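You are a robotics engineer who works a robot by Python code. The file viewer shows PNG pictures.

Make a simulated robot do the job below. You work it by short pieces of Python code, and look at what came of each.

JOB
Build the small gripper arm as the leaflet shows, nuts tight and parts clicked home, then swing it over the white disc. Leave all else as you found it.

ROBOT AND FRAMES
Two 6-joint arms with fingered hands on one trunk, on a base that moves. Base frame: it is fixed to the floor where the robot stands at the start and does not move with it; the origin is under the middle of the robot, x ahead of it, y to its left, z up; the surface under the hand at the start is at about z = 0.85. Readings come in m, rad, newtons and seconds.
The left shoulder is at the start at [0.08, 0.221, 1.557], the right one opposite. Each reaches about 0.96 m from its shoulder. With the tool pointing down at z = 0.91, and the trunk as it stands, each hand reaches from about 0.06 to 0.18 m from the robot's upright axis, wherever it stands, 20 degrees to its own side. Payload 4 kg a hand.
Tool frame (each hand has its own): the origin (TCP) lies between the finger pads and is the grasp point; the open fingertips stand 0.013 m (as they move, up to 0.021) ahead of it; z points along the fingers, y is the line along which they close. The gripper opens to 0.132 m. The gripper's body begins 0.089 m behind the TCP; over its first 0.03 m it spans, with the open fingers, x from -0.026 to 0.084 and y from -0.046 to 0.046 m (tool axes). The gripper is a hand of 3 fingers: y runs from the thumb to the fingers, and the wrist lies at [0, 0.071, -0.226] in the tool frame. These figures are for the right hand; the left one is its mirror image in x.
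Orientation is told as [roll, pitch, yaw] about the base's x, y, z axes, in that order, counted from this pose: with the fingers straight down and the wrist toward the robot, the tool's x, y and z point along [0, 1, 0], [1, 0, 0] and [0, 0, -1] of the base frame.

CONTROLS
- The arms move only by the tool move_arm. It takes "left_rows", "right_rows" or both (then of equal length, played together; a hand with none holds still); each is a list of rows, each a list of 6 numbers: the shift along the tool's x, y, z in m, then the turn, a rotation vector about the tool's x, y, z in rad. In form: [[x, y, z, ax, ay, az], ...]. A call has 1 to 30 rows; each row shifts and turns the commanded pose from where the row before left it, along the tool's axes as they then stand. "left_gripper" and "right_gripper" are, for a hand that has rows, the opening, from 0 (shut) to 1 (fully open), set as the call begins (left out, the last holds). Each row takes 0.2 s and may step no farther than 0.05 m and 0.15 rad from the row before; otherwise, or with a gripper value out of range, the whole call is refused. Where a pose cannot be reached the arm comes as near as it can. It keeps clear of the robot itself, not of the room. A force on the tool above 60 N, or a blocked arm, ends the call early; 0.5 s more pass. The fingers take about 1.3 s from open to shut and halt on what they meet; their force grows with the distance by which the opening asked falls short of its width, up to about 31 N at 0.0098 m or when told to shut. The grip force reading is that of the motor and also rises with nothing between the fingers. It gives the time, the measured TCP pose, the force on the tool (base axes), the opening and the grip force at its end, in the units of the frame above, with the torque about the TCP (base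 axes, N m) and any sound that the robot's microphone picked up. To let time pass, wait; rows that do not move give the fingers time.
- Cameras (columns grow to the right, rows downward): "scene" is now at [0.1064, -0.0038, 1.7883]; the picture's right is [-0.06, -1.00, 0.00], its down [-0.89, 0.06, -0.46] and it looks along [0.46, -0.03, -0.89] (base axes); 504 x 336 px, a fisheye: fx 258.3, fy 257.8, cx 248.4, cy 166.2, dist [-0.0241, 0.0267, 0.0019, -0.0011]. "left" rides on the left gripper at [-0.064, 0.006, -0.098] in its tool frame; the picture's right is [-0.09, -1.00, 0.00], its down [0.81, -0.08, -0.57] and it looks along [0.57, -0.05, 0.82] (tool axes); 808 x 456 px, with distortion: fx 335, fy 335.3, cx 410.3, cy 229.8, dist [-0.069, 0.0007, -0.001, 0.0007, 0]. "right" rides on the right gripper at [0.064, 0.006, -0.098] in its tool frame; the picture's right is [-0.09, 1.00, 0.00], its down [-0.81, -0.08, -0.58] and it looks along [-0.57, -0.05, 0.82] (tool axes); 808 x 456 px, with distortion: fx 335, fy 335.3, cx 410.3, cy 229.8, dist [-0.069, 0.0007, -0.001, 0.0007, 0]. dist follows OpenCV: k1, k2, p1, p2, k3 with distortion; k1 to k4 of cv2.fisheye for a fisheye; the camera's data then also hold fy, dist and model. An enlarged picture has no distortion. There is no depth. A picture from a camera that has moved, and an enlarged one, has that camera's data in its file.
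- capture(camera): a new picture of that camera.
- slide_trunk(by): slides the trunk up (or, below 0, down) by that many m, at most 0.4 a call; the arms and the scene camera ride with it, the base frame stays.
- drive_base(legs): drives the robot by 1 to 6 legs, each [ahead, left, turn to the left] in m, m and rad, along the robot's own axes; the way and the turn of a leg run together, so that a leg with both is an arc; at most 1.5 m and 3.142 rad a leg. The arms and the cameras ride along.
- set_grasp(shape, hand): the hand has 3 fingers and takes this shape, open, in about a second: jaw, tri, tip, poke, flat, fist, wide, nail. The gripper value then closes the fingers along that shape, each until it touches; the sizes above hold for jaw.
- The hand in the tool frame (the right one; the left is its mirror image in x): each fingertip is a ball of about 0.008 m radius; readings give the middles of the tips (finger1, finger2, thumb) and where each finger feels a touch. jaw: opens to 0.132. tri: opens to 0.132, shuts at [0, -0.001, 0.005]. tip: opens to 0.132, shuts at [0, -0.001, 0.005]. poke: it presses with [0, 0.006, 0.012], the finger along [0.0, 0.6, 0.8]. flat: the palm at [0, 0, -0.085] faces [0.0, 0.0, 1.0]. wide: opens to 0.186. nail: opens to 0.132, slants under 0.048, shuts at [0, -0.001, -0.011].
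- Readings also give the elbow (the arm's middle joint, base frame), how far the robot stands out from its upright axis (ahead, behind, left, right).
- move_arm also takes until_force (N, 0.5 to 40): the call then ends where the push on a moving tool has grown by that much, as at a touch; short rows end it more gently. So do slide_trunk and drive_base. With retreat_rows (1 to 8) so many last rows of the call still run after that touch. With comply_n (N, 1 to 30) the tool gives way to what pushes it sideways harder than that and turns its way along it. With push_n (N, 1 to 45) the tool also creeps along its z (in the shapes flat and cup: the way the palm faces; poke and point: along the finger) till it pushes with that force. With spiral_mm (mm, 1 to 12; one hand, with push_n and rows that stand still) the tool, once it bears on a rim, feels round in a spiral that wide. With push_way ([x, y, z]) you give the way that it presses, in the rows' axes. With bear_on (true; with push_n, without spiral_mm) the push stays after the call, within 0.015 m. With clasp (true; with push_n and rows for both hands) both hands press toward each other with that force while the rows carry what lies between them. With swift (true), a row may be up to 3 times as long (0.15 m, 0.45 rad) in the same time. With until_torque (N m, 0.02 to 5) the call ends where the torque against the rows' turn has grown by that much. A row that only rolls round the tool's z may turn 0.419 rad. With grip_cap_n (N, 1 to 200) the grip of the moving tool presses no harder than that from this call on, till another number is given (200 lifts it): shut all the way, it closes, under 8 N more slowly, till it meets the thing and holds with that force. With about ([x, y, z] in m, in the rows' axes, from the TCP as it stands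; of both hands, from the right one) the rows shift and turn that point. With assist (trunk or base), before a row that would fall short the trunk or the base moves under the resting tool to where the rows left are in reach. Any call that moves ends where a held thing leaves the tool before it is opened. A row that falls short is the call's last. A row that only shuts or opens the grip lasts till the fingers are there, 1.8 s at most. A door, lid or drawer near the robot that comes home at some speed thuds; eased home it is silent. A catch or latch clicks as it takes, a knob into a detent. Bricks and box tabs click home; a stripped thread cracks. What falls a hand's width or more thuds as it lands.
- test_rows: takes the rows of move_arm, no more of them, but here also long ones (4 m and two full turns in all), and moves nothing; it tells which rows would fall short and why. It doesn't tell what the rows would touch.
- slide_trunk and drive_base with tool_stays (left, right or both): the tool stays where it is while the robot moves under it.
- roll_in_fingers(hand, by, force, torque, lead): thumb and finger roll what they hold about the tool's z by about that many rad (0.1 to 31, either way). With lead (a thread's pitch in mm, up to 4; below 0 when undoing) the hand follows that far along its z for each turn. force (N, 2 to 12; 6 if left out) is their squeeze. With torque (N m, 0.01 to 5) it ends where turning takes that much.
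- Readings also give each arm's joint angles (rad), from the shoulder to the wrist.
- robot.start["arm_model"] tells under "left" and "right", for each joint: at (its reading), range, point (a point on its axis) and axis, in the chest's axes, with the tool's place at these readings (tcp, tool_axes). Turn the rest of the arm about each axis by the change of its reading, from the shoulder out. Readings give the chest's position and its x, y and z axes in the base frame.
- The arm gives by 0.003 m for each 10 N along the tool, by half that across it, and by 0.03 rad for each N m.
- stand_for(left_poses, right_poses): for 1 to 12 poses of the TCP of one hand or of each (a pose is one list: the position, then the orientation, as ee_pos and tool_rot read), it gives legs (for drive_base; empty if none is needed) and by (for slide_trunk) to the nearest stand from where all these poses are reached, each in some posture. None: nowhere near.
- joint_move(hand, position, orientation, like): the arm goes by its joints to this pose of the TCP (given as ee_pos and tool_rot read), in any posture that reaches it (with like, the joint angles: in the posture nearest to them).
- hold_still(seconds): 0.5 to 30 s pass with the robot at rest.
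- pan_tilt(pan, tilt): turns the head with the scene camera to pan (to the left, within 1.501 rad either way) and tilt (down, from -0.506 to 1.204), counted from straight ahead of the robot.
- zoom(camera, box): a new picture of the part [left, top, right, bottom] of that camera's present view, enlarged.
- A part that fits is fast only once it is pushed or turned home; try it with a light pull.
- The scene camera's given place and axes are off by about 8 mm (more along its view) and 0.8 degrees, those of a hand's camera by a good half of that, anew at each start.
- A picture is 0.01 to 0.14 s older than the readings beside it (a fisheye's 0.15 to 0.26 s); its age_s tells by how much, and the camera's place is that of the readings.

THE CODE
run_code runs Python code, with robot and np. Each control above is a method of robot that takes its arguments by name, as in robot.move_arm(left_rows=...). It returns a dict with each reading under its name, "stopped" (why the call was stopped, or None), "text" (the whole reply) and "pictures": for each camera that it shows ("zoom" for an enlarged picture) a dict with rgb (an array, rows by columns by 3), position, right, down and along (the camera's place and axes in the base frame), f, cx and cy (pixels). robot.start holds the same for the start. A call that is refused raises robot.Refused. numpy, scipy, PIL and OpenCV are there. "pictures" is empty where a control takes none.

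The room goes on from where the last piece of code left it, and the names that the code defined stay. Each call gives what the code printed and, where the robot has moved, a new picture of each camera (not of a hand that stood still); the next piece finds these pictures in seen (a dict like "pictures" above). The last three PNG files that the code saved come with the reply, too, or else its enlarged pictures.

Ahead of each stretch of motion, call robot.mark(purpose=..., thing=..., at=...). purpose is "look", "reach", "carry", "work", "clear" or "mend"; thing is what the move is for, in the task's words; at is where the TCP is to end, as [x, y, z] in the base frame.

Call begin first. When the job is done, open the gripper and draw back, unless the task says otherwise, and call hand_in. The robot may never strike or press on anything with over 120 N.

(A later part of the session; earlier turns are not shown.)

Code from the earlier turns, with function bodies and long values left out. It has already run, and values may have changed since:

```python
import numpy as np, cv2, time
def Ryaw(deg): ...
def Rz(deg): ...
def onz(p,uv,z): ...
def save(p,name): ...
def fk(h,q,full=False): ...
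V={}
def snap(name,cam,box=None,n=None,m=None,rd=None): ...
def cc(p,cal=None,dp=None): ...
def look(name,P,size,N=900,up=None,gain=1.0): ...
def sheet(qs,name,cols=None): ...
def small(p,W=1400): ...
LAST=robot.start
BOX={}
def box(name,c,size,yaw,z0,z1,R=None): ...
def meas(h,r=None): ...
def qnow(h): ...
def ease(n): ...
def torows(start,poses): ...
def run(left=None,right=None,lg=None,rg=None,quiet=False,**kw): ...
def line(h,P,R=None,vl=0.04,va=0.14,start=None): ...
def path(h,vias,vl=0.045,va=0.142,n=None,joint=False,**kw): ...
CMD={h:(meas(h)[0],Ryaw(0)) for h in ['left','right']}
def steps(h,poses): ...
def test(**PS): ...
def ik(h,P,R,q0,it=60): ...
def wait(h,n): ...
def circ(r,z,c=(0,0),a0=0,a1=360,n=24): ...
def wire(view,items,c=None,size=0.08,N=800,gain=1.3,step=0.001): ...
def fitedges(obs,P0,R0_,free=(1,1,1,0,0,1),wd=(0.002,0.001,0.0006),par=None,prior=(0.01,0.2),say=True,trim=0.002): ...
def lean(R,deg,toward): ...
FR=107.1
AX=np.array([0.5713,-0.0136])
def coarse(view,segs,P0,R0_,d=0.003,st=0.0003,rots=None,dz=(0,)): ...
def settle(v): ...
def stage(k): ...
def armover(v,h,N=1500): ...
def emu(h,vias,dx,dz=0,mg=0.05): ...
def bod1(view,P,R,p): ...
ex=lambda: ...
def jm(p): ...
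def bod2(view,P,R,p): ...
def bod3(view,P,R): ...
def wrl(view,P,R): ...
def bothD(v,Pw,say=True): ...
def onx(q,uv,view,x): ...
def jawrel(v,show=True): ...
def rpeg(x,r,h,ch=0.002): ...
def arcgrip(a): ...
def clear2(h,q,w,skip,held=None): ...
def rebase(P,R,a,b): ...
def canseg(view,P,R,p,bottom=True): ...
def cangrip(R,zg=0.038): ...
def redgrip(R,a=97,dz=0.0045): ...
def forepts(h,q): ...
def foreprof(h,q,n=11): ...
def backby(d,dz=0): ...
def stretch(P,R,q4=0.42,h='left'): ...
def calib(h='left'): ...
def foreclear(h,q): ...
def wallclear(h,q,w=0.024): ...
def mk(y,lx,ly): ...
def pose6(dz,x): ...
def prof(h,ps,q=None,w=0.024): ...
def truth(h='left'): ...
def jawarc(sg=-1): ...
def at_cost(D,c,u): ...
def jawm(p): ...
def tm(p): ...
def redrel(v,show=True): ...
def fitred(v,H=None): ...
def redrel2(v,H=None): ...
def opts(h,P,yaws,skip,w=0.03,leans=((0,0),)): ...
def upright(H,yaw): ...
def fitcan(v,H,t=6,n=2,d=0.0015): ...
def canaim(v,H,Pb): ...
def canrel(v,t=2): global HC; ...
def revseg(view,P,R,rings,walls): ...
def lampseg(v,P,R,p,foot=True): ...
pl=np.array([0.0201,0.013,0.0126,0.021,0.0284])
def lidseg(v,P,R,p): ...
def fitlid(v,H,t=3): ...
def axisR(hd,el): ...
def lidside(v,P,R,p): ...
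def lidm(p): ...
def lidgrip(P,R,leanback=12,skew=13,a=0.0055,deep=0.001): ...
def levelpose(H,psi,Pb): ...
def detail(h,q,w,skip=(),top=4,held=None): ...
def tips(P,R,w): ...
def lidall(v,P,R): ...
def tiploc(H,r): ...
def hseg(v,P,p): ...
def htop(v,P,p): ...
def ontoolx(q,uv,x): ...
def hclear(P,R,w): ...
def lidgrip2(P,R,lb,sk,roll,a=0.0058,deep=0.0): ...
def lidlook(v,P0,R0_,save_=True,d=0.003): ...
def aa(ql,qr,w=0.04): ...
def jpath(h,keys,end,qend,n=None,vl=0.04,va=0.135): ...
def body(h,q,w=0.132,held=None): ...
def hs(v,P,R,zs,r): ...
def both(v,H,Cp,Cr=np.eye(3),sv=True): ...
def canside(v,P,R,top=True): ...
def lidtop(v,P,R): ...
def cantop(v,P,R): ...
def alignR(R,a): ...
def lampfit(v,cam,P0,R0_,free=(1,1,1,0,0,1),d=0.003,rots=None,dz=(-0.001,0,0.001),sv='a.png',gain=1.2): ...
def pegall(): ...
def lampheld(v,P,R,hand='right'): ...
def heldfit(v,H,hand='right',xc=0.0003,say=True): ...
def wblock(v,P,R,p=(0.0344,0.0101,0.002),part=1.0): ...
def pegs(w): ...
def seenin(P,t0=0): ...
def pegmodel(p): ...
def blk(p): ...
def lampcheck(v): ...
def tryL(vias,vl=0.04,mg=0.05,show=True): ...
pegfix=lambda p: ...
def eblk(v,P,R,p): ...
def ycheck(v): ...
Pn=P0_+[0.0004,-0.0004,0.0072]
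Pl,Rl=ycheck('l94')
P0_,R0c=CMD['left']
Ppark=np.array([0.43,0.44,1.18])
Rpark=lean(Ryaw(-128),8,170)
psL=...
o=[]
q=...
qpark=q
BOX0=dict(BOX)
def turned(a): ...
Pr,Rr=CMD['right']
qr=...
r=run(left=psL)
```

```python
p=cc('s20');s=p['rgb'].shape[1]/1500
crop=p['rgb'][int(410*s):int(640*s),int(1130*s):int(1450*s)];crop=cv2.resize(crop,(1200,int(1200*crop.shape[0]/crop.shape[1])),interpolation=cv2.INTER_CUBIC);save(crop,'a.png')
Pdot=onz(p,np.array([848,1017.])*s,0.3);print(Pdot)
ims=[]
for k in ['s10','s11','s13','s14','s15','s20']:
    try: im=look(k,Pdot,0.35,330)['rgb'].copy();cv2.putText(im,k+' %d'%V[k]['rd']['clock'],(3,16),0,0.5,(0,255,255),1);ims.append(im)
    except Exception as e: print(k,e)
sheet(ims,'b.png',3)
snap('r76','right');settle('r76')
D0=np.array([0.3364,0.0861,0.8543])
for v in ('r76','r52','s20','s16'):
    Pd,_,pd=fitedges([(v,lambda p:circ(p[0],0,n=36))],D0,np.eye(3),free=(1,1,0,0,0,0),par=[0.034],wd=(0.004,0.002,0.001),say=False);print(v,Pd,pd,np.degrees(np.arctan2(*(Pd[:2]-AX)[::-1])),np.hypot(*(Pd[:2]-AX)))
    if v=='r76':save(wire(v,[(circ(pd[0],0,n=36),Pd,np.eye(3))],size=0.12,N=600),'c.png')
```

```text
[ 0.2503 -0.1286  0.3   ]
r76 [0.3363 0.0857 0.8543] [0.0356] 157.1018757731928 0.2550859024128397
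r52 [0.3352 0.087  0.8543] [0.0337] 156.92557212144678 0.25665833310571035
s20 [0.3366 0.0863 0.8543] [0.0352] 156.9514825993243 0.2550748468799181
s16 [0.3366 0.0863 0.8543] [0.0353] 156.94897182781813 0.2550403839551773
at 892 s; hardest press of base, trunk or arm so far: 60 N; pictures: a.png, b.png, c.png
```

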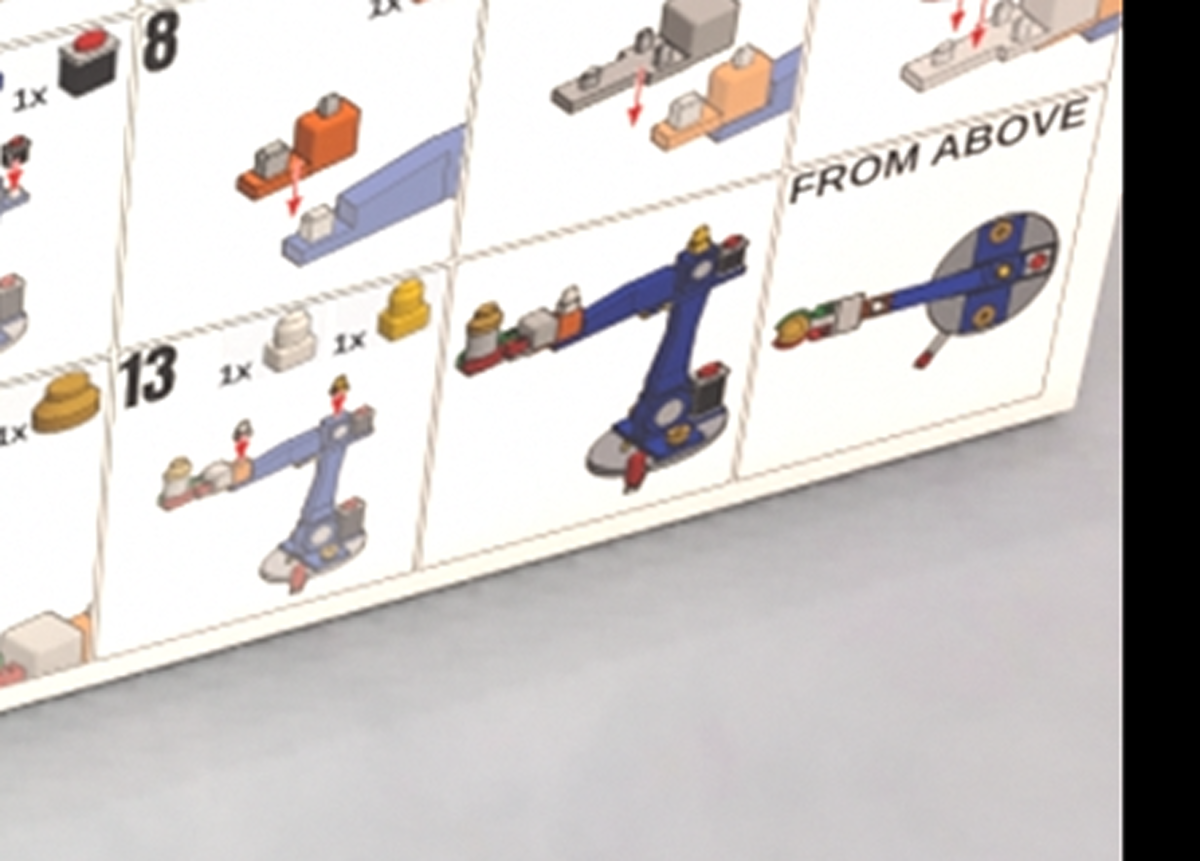

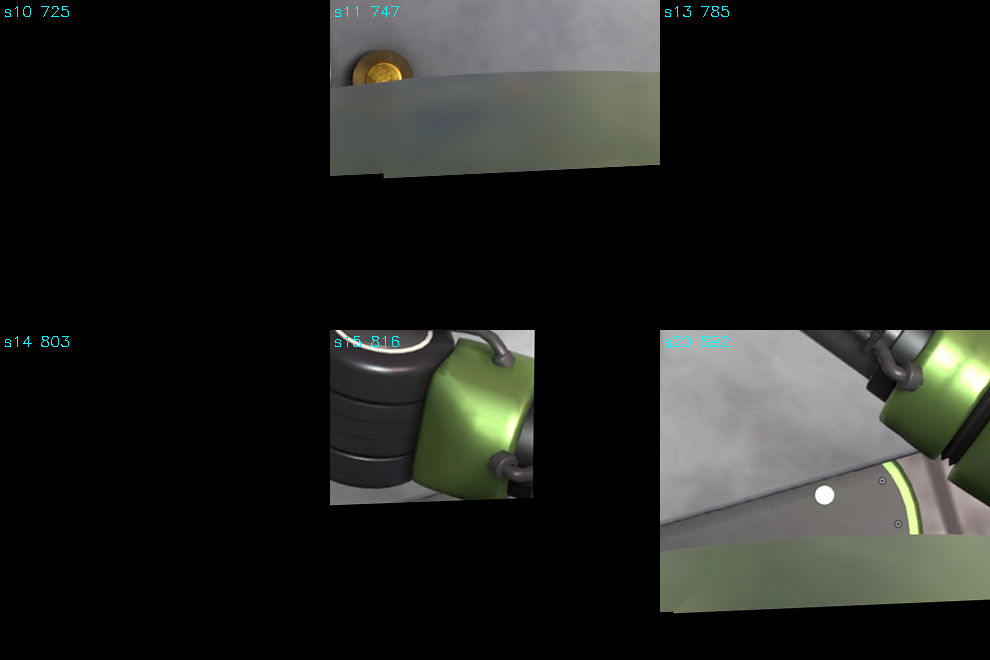

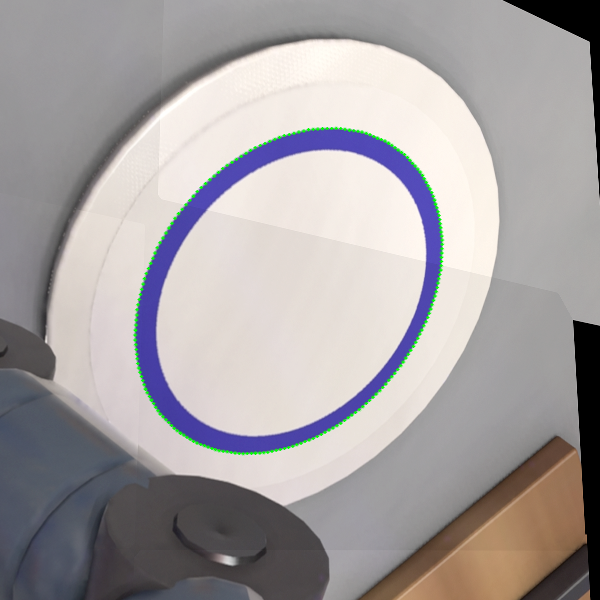

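```python
robot.mark(purpose='reach',thing='red handle',at=[float(x) for x in CMD['right'][0]])
r=run(right=wait('right',2),rg=0.0,grip_cap_n=18);print(r['right_fingertips'])
Pr,Rr=CMD['right'];Pm,_=meas('right');A3=np.r_[AX,0];off=Pr-Pm
def arc(a): return (A3+Rz(a)@(Pm-A3)+off,Rz(a*0.9)@Rr)
ps=[arc(a) for a in ease(22)*50.0]
t_=robot.test_rows(right_rows=torows(CMD['right'],ps))['text'];print(t_[:150],steps('right',ps))
assert 'every row is in reach' in t_ and all(t is not None for t in r['right_touch'])
robot.mark(purpose='work',thing='swing the gripper arm over the white disc',at=[float(x) for x in ps[-1][0]])
r=run(right=ps,until_force=20);print(r.get('heard'))
snap('s21','scene');save(small(V['s21'],1500),'a.png')
```

```text
t=894.3 stopped: None {'left_mean force': [-0.04, -0.02, 0.14], 'right_mean force': [0.44, -0.34, 0.12], 'right_touch': [[0.0076, 0.0085, 0.0048], [-0.0076, 0.0092, 0.0047], [0.0002, -0.009, 0.0032]], "right joints allow a turn about the tool's z of": [1.047, -1.047], 'hardest press of base, trunk or arm so far': '60 N', 'stops so far': 1}
  right [0.4551 0.0228 0.9186] [  0.     0.17 153.78] err mm [-1.4 -0.9 -0.2] F [2.0, -0.5, -0.5] M [0.01, 0.02, 0.01] w 0.0142 grip 18.1 q [-0.85 -0.09  1.58 -0.7  -1.41 -1.64] chest z 1.585
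[[0.0119, 0.0129, 0.0048], [-0.0119, 0.014, 0.0051], [-0.0001, -0.0149, 0.0032]]
every row is in reach
right fingertips at the last pose, as now bent (base frame): [[0.46, -0.095, 0.913], [0.451, -0.072, 0.913], [0.483, -0.074, 0.9 (np.float64(0.0054), np.float64(0.0403))
t=899.6 stopped: None {'right_touch': [[0.0062, 0.0087, 0.0056], [-0.0073, 0.01, 0.0051], [0.0009, -0.0087, 0.003]], "right joints allow a turn about the tool's z of": [2.094, 0.0], 'heard': 'click', 'hardest press of base, trunk or arm so far': '60 N', 'stops so far': 1}
  right [ 0.4676 -0.0797  0.9181] [  -0.06    0.23 -161.  ] err mm [-2.5 -1.3 -0.7] F [-0.5, 1.6, -0.3] M [0.0, 0.0, 0.18] w 0.0134 grip 17.4 q [-0.43 -0.35  1.81 -0.19 -0.77 -2.85] chest z 1.585
click
at 900 s; hardest press of base, trunk or arm so far: 60 N; pictures: scene, right, a.png
```

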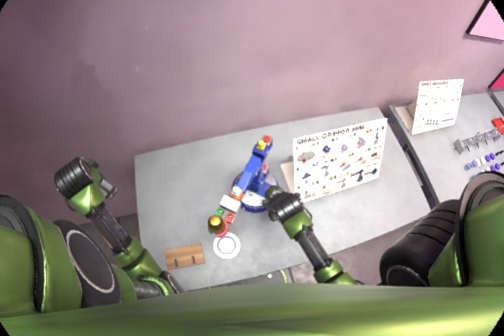

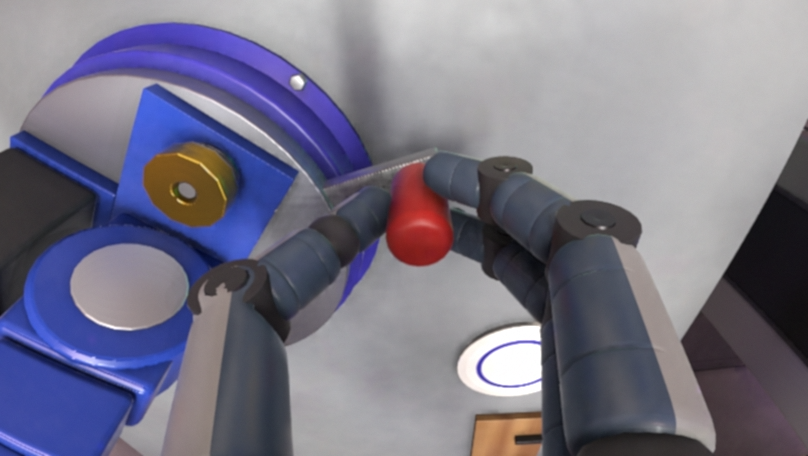

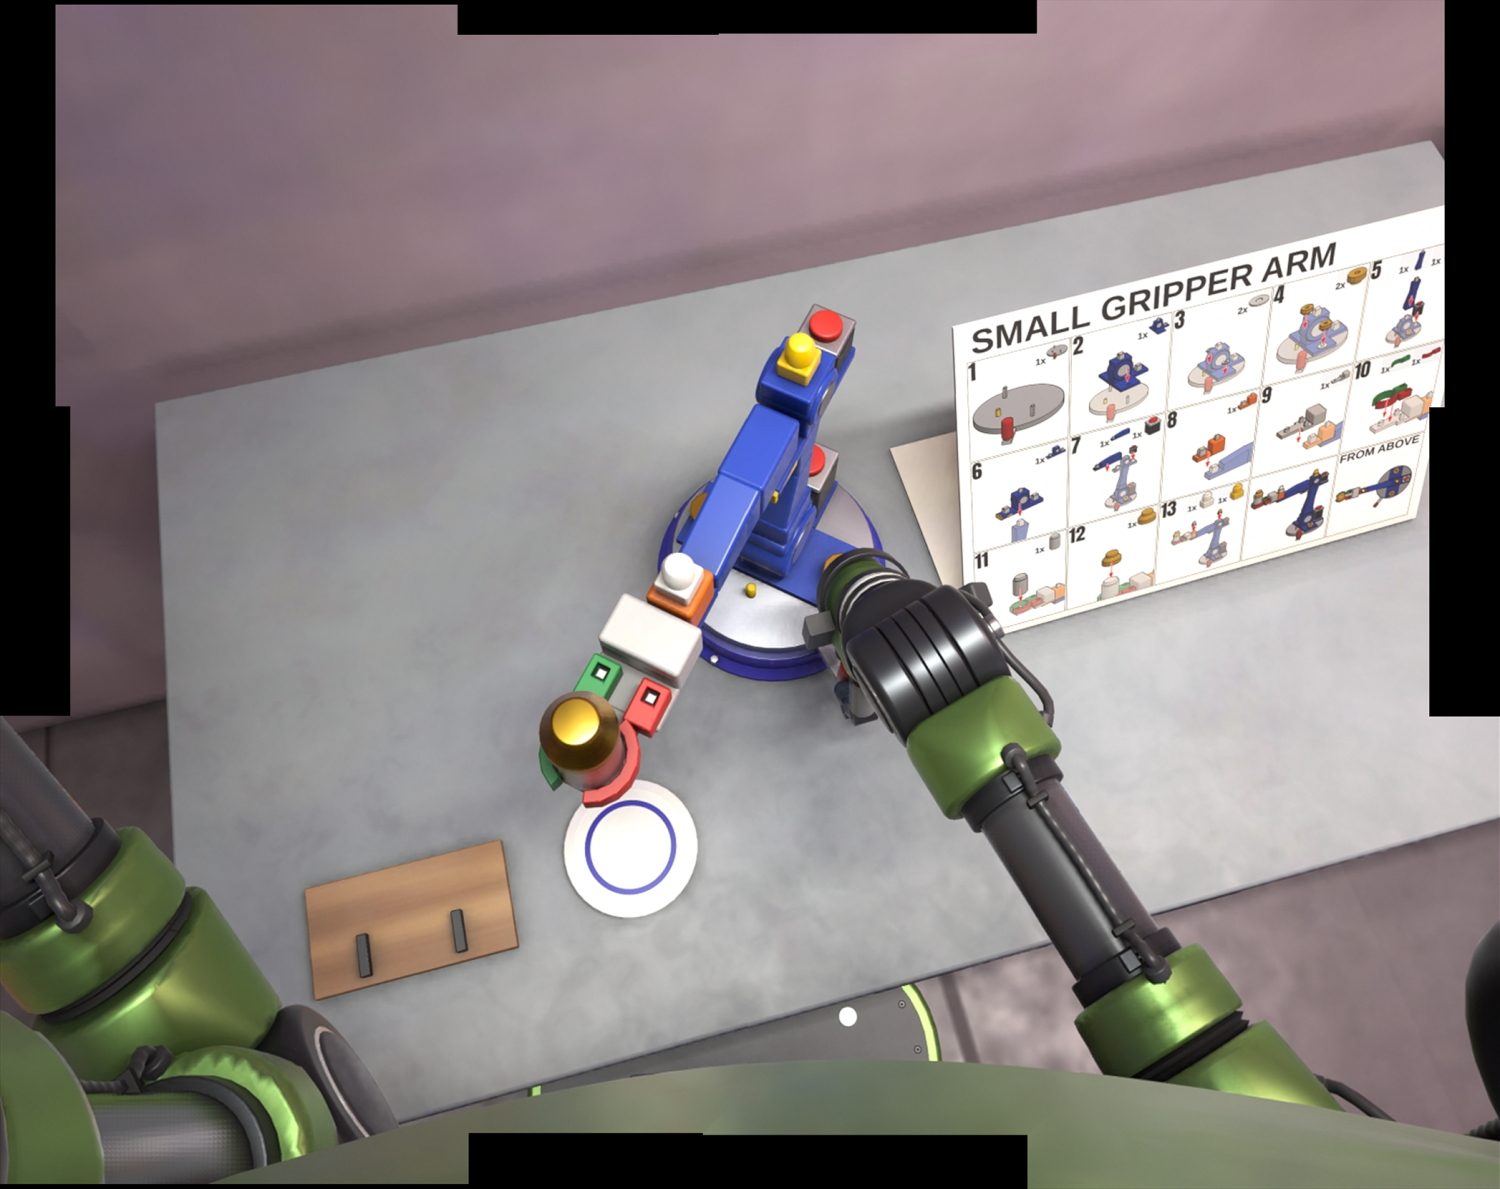

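```python
def lidring(v,P):
    Rs,h1,Rk,h2,h3=pl;return circ(Rk-0.0003,h3-0.0004,n=24)+revseg(v,P,np.eye(3),[(Rs-0.0001,0.0115,70,0)],[])
def lidat(v,P):
    P,_=coarse(v,lidring(v,P),P,np.eye(3),d=0.008,st=0.0005);P,_,_=fitedges([(v,lidring(v,P))],P,np.eye(3),free=(1,1,0,0,0,0),wd=(0.001,0.0007),say=False);return P
ims=[]
for v,P in(('s20',np.array([0.496,0.2295,1.1962])),('s21',np.array([0.3366,0.0863,1.1962]))):
    P=lidat(v,P);print(v,P,'direction %.2f'%np.degrees(np.arctan2(*(P[:2]-AX)[::-1])),'r %.4f'%np.hypot(*(P[:2]-AX)),'to disc centre mm',(P[:2]-[0.3366,0.0863])*1000)
    ims.append(wire(v,[(lidring(v,P),P,np.eye(3))],size=0.1,N=600))
sheet(ims,'a.png');print(LAST['text'][-400:])
```

```text
s20 [0.4961 0.23   1.1962] direction 107.15 r 0.2549 to disc centre mm [159.5361 143.7097]
s21 [0.3386 0.0869 1.1962] direction 156.64 r 0.2535 to disc centre mm [2.0239 0.6095]
 tool's z of: [2.094, 0.0]
trunk travel left (down, up): [-0.838, 0.002]
robot x, y, heading: [0.0913, -0.0141, 0.104]
stands out: [0.435, 0.29, 0.488, 0.326]
chest position: [0.0906, -0.0153, 1.585]
chest axes: [[0.9943, 0.1069, -0.0012], [-0.1069, 0.9943, -0.0004], [0.0011, 0.0006, 1.0]]
head pan, tilt: [-0.063, 1.091]
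heard: click
hardest press of base, trunk or arm so far: 60 N
stops so far: 1
at 900 s; hardest press of base, trunk or arm so far: 60 N; pictures: a.png
```

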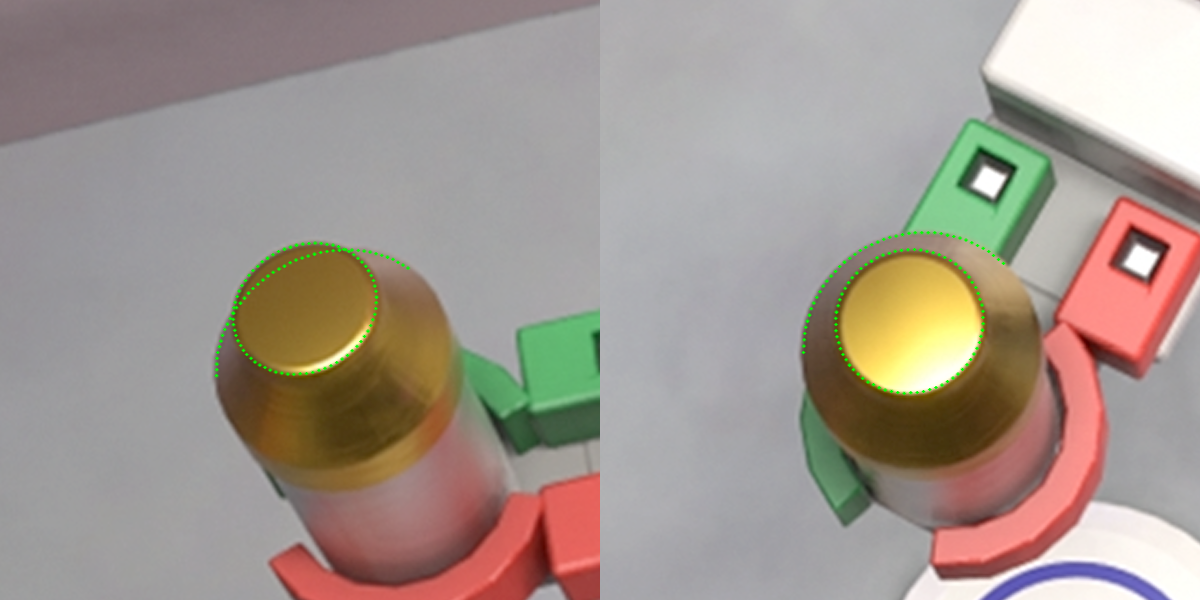

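```python
turned(49.6);P0_,R0c=CMD['right'];Pend=np.array([0.33,-0.27,1.08])
ps=path('right',[(P0_+[0,0,0.04],R0c),(P0_+[-0.03,-0.035,0.09],Ryaw(186)),(Pend,Ryaw(140))],vl=0.03)
q=qnow('right');o=[]
for P,R in ps:
    q,ok,m=ik('right',P,R,q);o.append((round(float(m),2),)+detail('right',q,0.042,top=1)[0][:3])
print(o);t_=robot.test_rows(right_rows=torows(CMD['right'],ps))['text'];print(t_[:60])
assert 'every row is in reach' in t_ and min(x[1] for x in o)>0.001
robot.mark(purpose='clear',thing='red handle',at=[float(x) for x in Pend])
r=run(right=wait('right',1),rg=0.042/0.132,grip_cap_n=200)
r=run(right=ps);print(r.get('heard'))
snap('s22','scene');save(small(V['s22'],1500),'a.png')
P=lidat('s22',np.array([0.3366,0.0863,1.1962]));print(P,'direction %.2f'%np.degrees(np.arctan2(*(P[:2]-AX)[::-1])),'to disc centre mm',(P[:2]-[0.3366,0.0863])*1000)
```

```text
[(0.15, 0.0066, 'handle', 'tip'), (0.14, 0.0066, 'handle', 'tip'), (0.13, 0.0218, 'handle', 'tip'), (0.22, 0.0396, 'handle', 'tip'), (0.33, 0.0573, 'handle', 'tip'), (0.36, 0.0774, 'handle', 'tip'), (0.29, 0.1017, 'handle', 'tip'), (0.23, 0.1278, 'handle', 'tip'), (0.17, 0.1549, 'handle', 'tip'), (0.12, 0.1823, 'handle', 'tip'), (0.08, 0.208, 'handle', 'tip'), (0.06, 0.2159, 'table', 'tip'), (0.05, 0.2169, 'table', 'tip'), (0.05, 0.217, 'table', 'tip')]
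every row is in reach
right fingertips at the last pose, as 
t=901.0 stopped: None {'left_mean force': [0.08, -0.05, 0.1], 'right_mean force': [0.22, -0.2, -0.33], "right joints allow a turn about the tool's z of": [2.094, 0.0], 'hardest press of base, trunk or arm so far': '60 N', 'stops so far': 1}
  right [ 0.4672 -0.0799  0.9186] [   0.06    0.17 -161.23] err mm [-2.9 -1.5 -0.2] F [-0.2, -0.7, 0.3] M [-0.04, 0.01, -0.03] w 0.0423 grip 0.0 q [-0.43 -0.35  1.81 -0.2  -0.77 -2.84] chest z 1.5859
t=905.2 stopped: None {"right joints allow a turn about the tool's z of": [1.047, -0.175], 'hardest press of base, trunk or arm so far': '60 N', 'stops so far': 1}
  right [ 0.3285 -0.2706  1.0786] [ -0.23  -0.11 140.09] err mm [-1.5 -0.6 -1.4] F [0.0, 0.4, 0.7] M [-0.01, 0.0, 0.0] w 0.0422 grip 0.1 q [ 0.11 -0.87  2.52 -0.47 -1.12 -2.36] chest z 1.5863
None
[0.3381 0.0855 1.1962] direction 156.98 to disc centre mm [ 1.4744 -0.8264]
at 905 s; hardest press of base, trunk or arm so far: 60 N; pictures: scene, right, a.png
```

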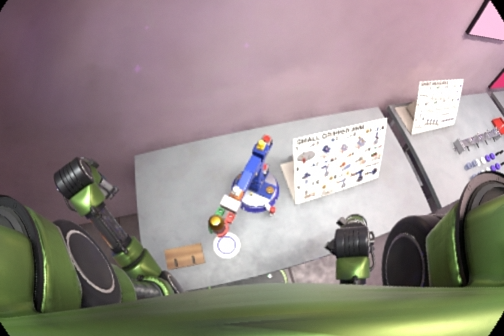

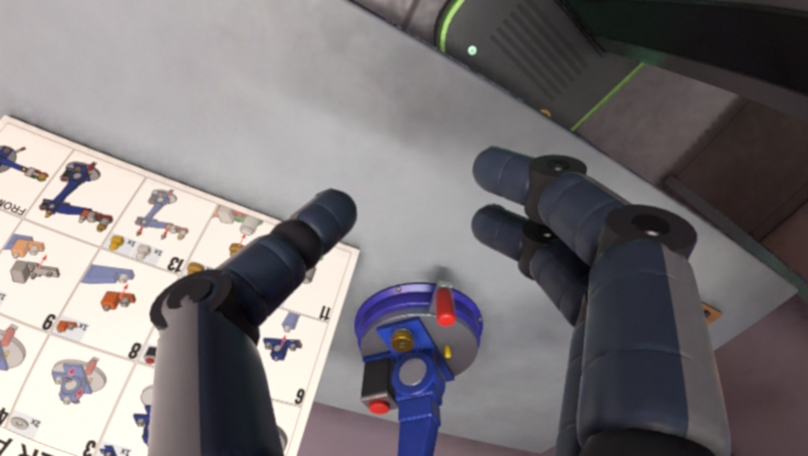

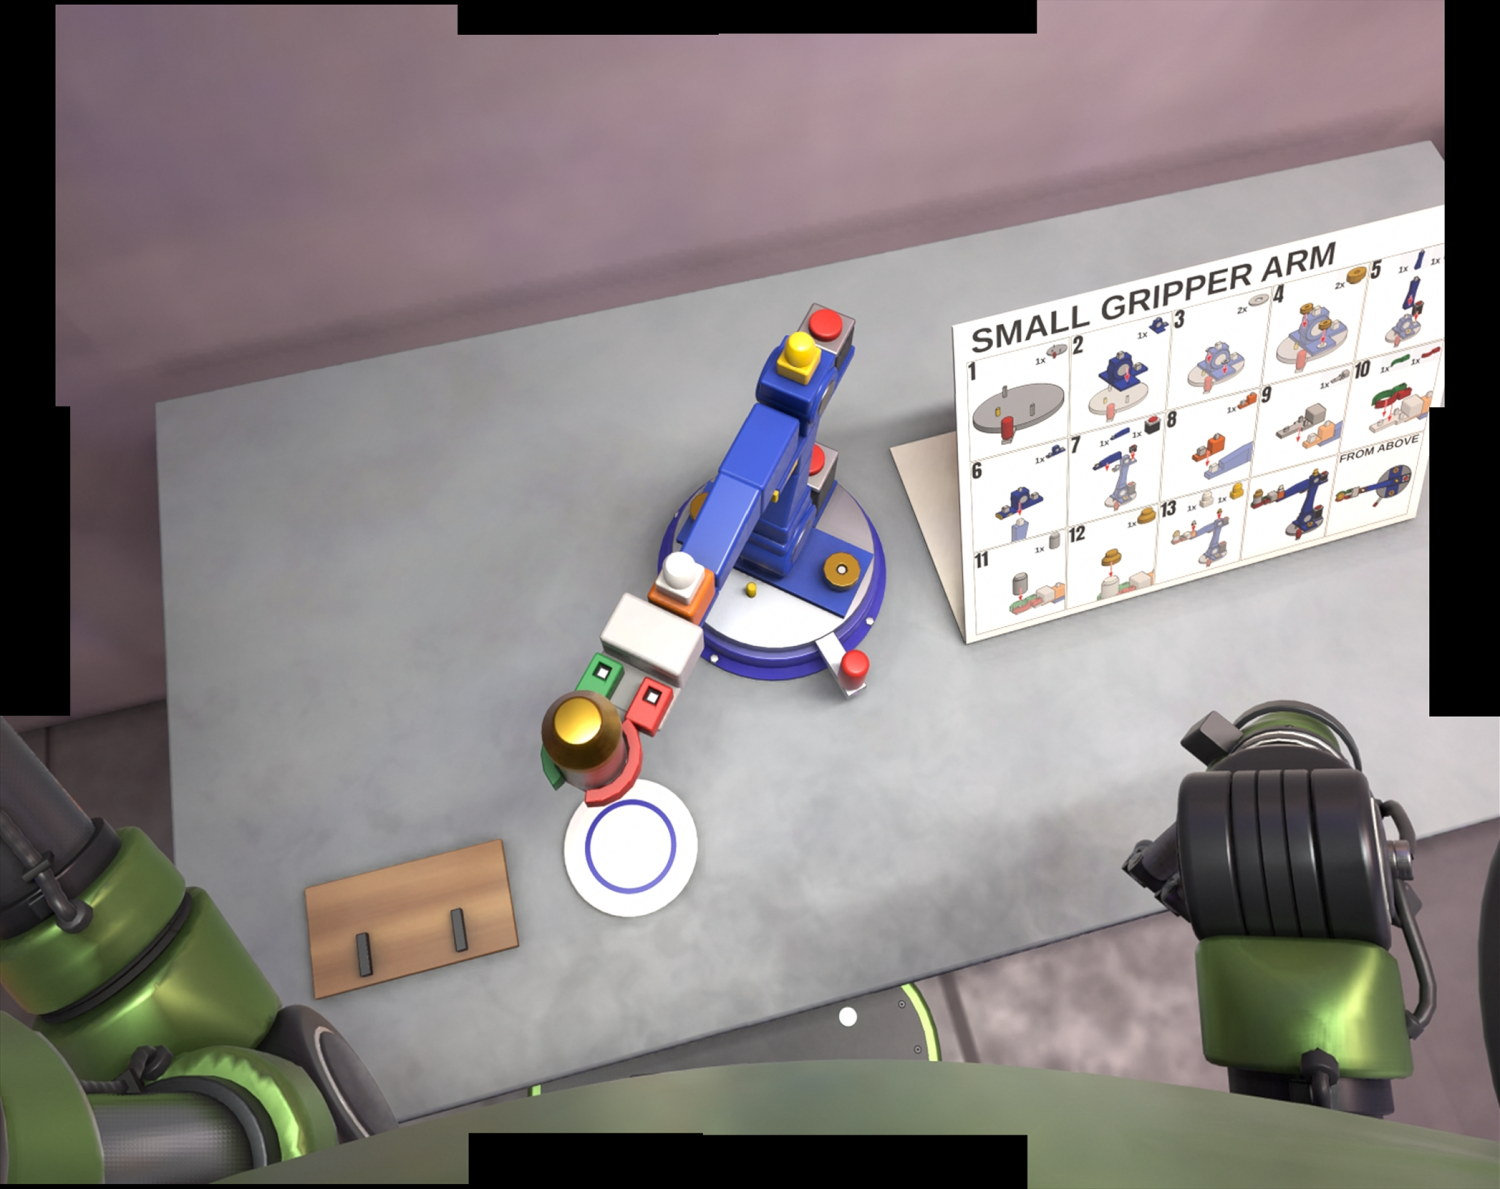

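```python
a=robot.zoom(camera='right',box=[340,270,500,430])['pictures']['zoom']['rgb'];b=robot.zoom(camera='right',box=[430,10,620,140])['pictures']['zoom']['rgb']
def fit_(im,H=500): return cv2.resize(np.asarray(im,np.uint8),(int(im.shape[1]*H/im.shape[0]),H))
save(np.hstack([fit_(a),fit_(b)]),'a.png')
s0=robot.start['pictures']['scene']['rgb'];s1=robot.capture(camera='scene')['pictures']['scene']['rgb']
save(np.vstack([fit_(s0,672),fit_(s1,672)]),'b.png')
r=robot.hold_still(seconds=1.0);print(r.get('heard'),r['left_width'],r['right_width'],r.get('left_touch'),r.get('right_touch'),r['hardest press of base, trunk or arm so far'])
```

```text
None 0.0387 0.0422 None None 60 N
at 906 s; hardest press of base, trunk or arm so far: 60 N; pictures: scene, a.png, b.png
```

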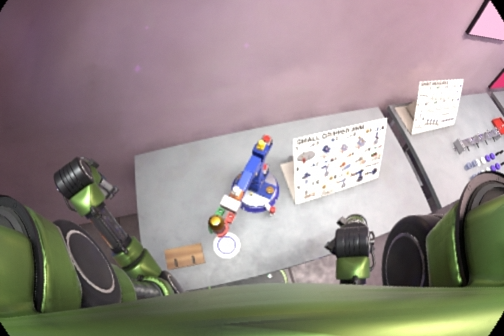

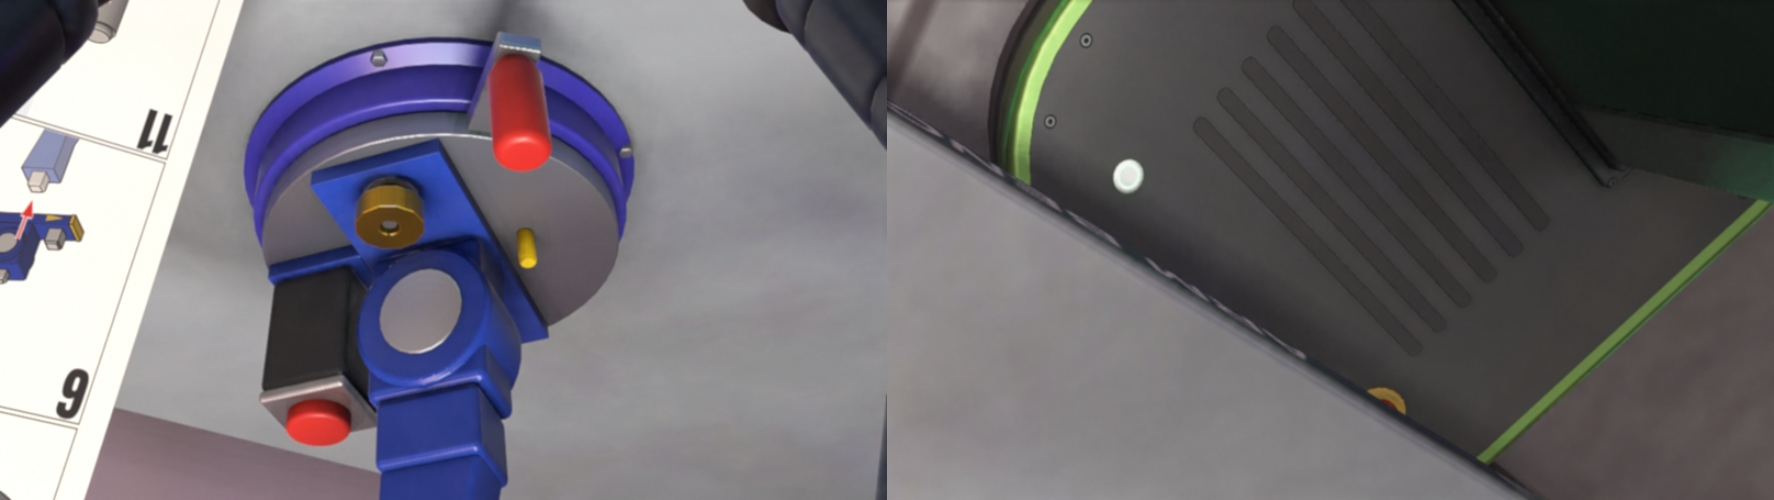

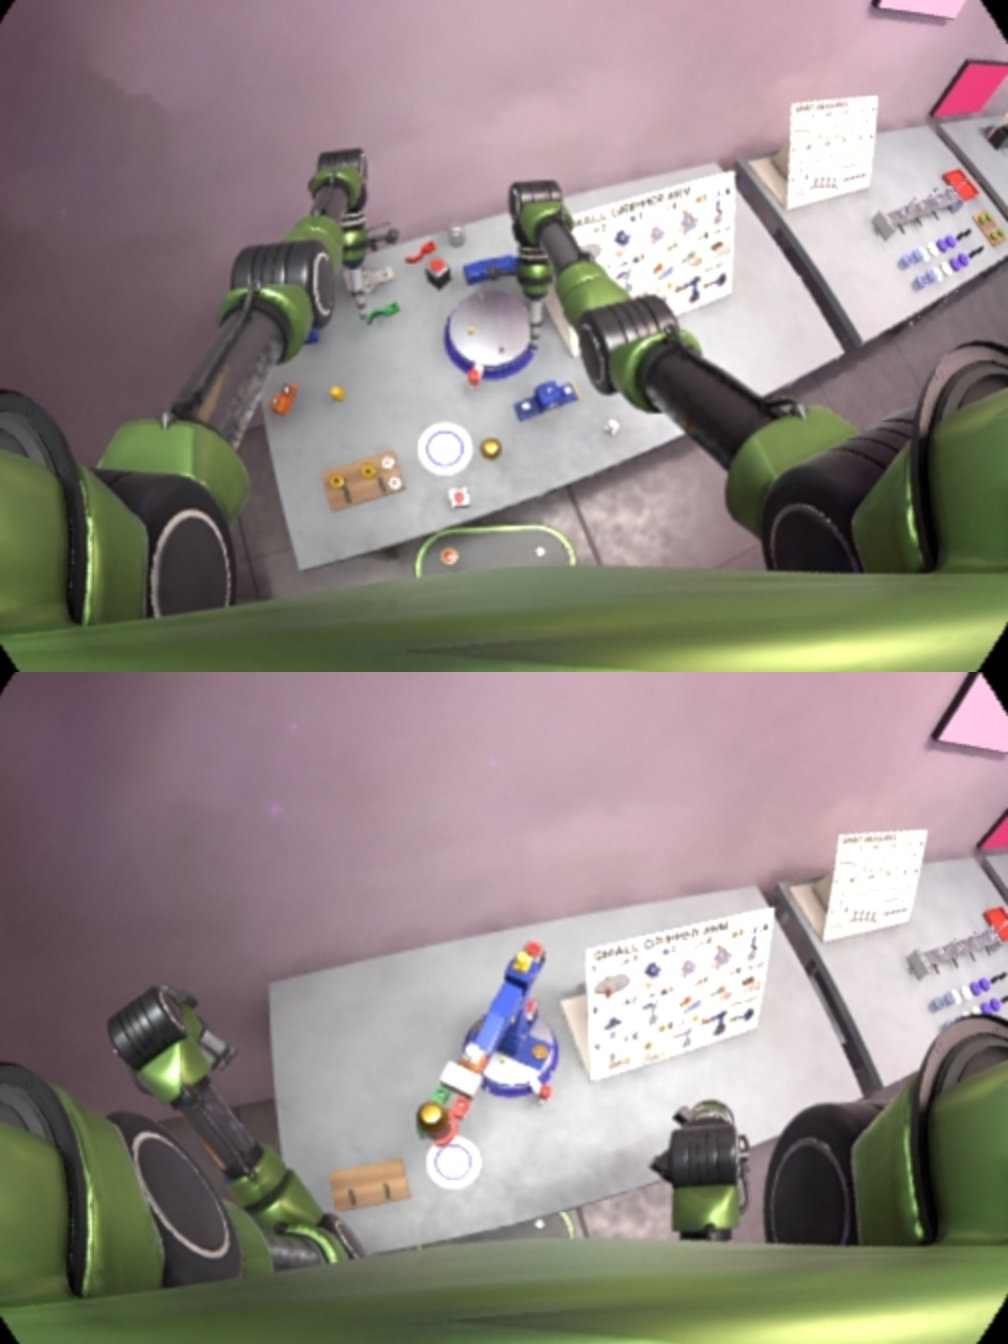

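Request:
hand_in()

```text
Handed in.
```

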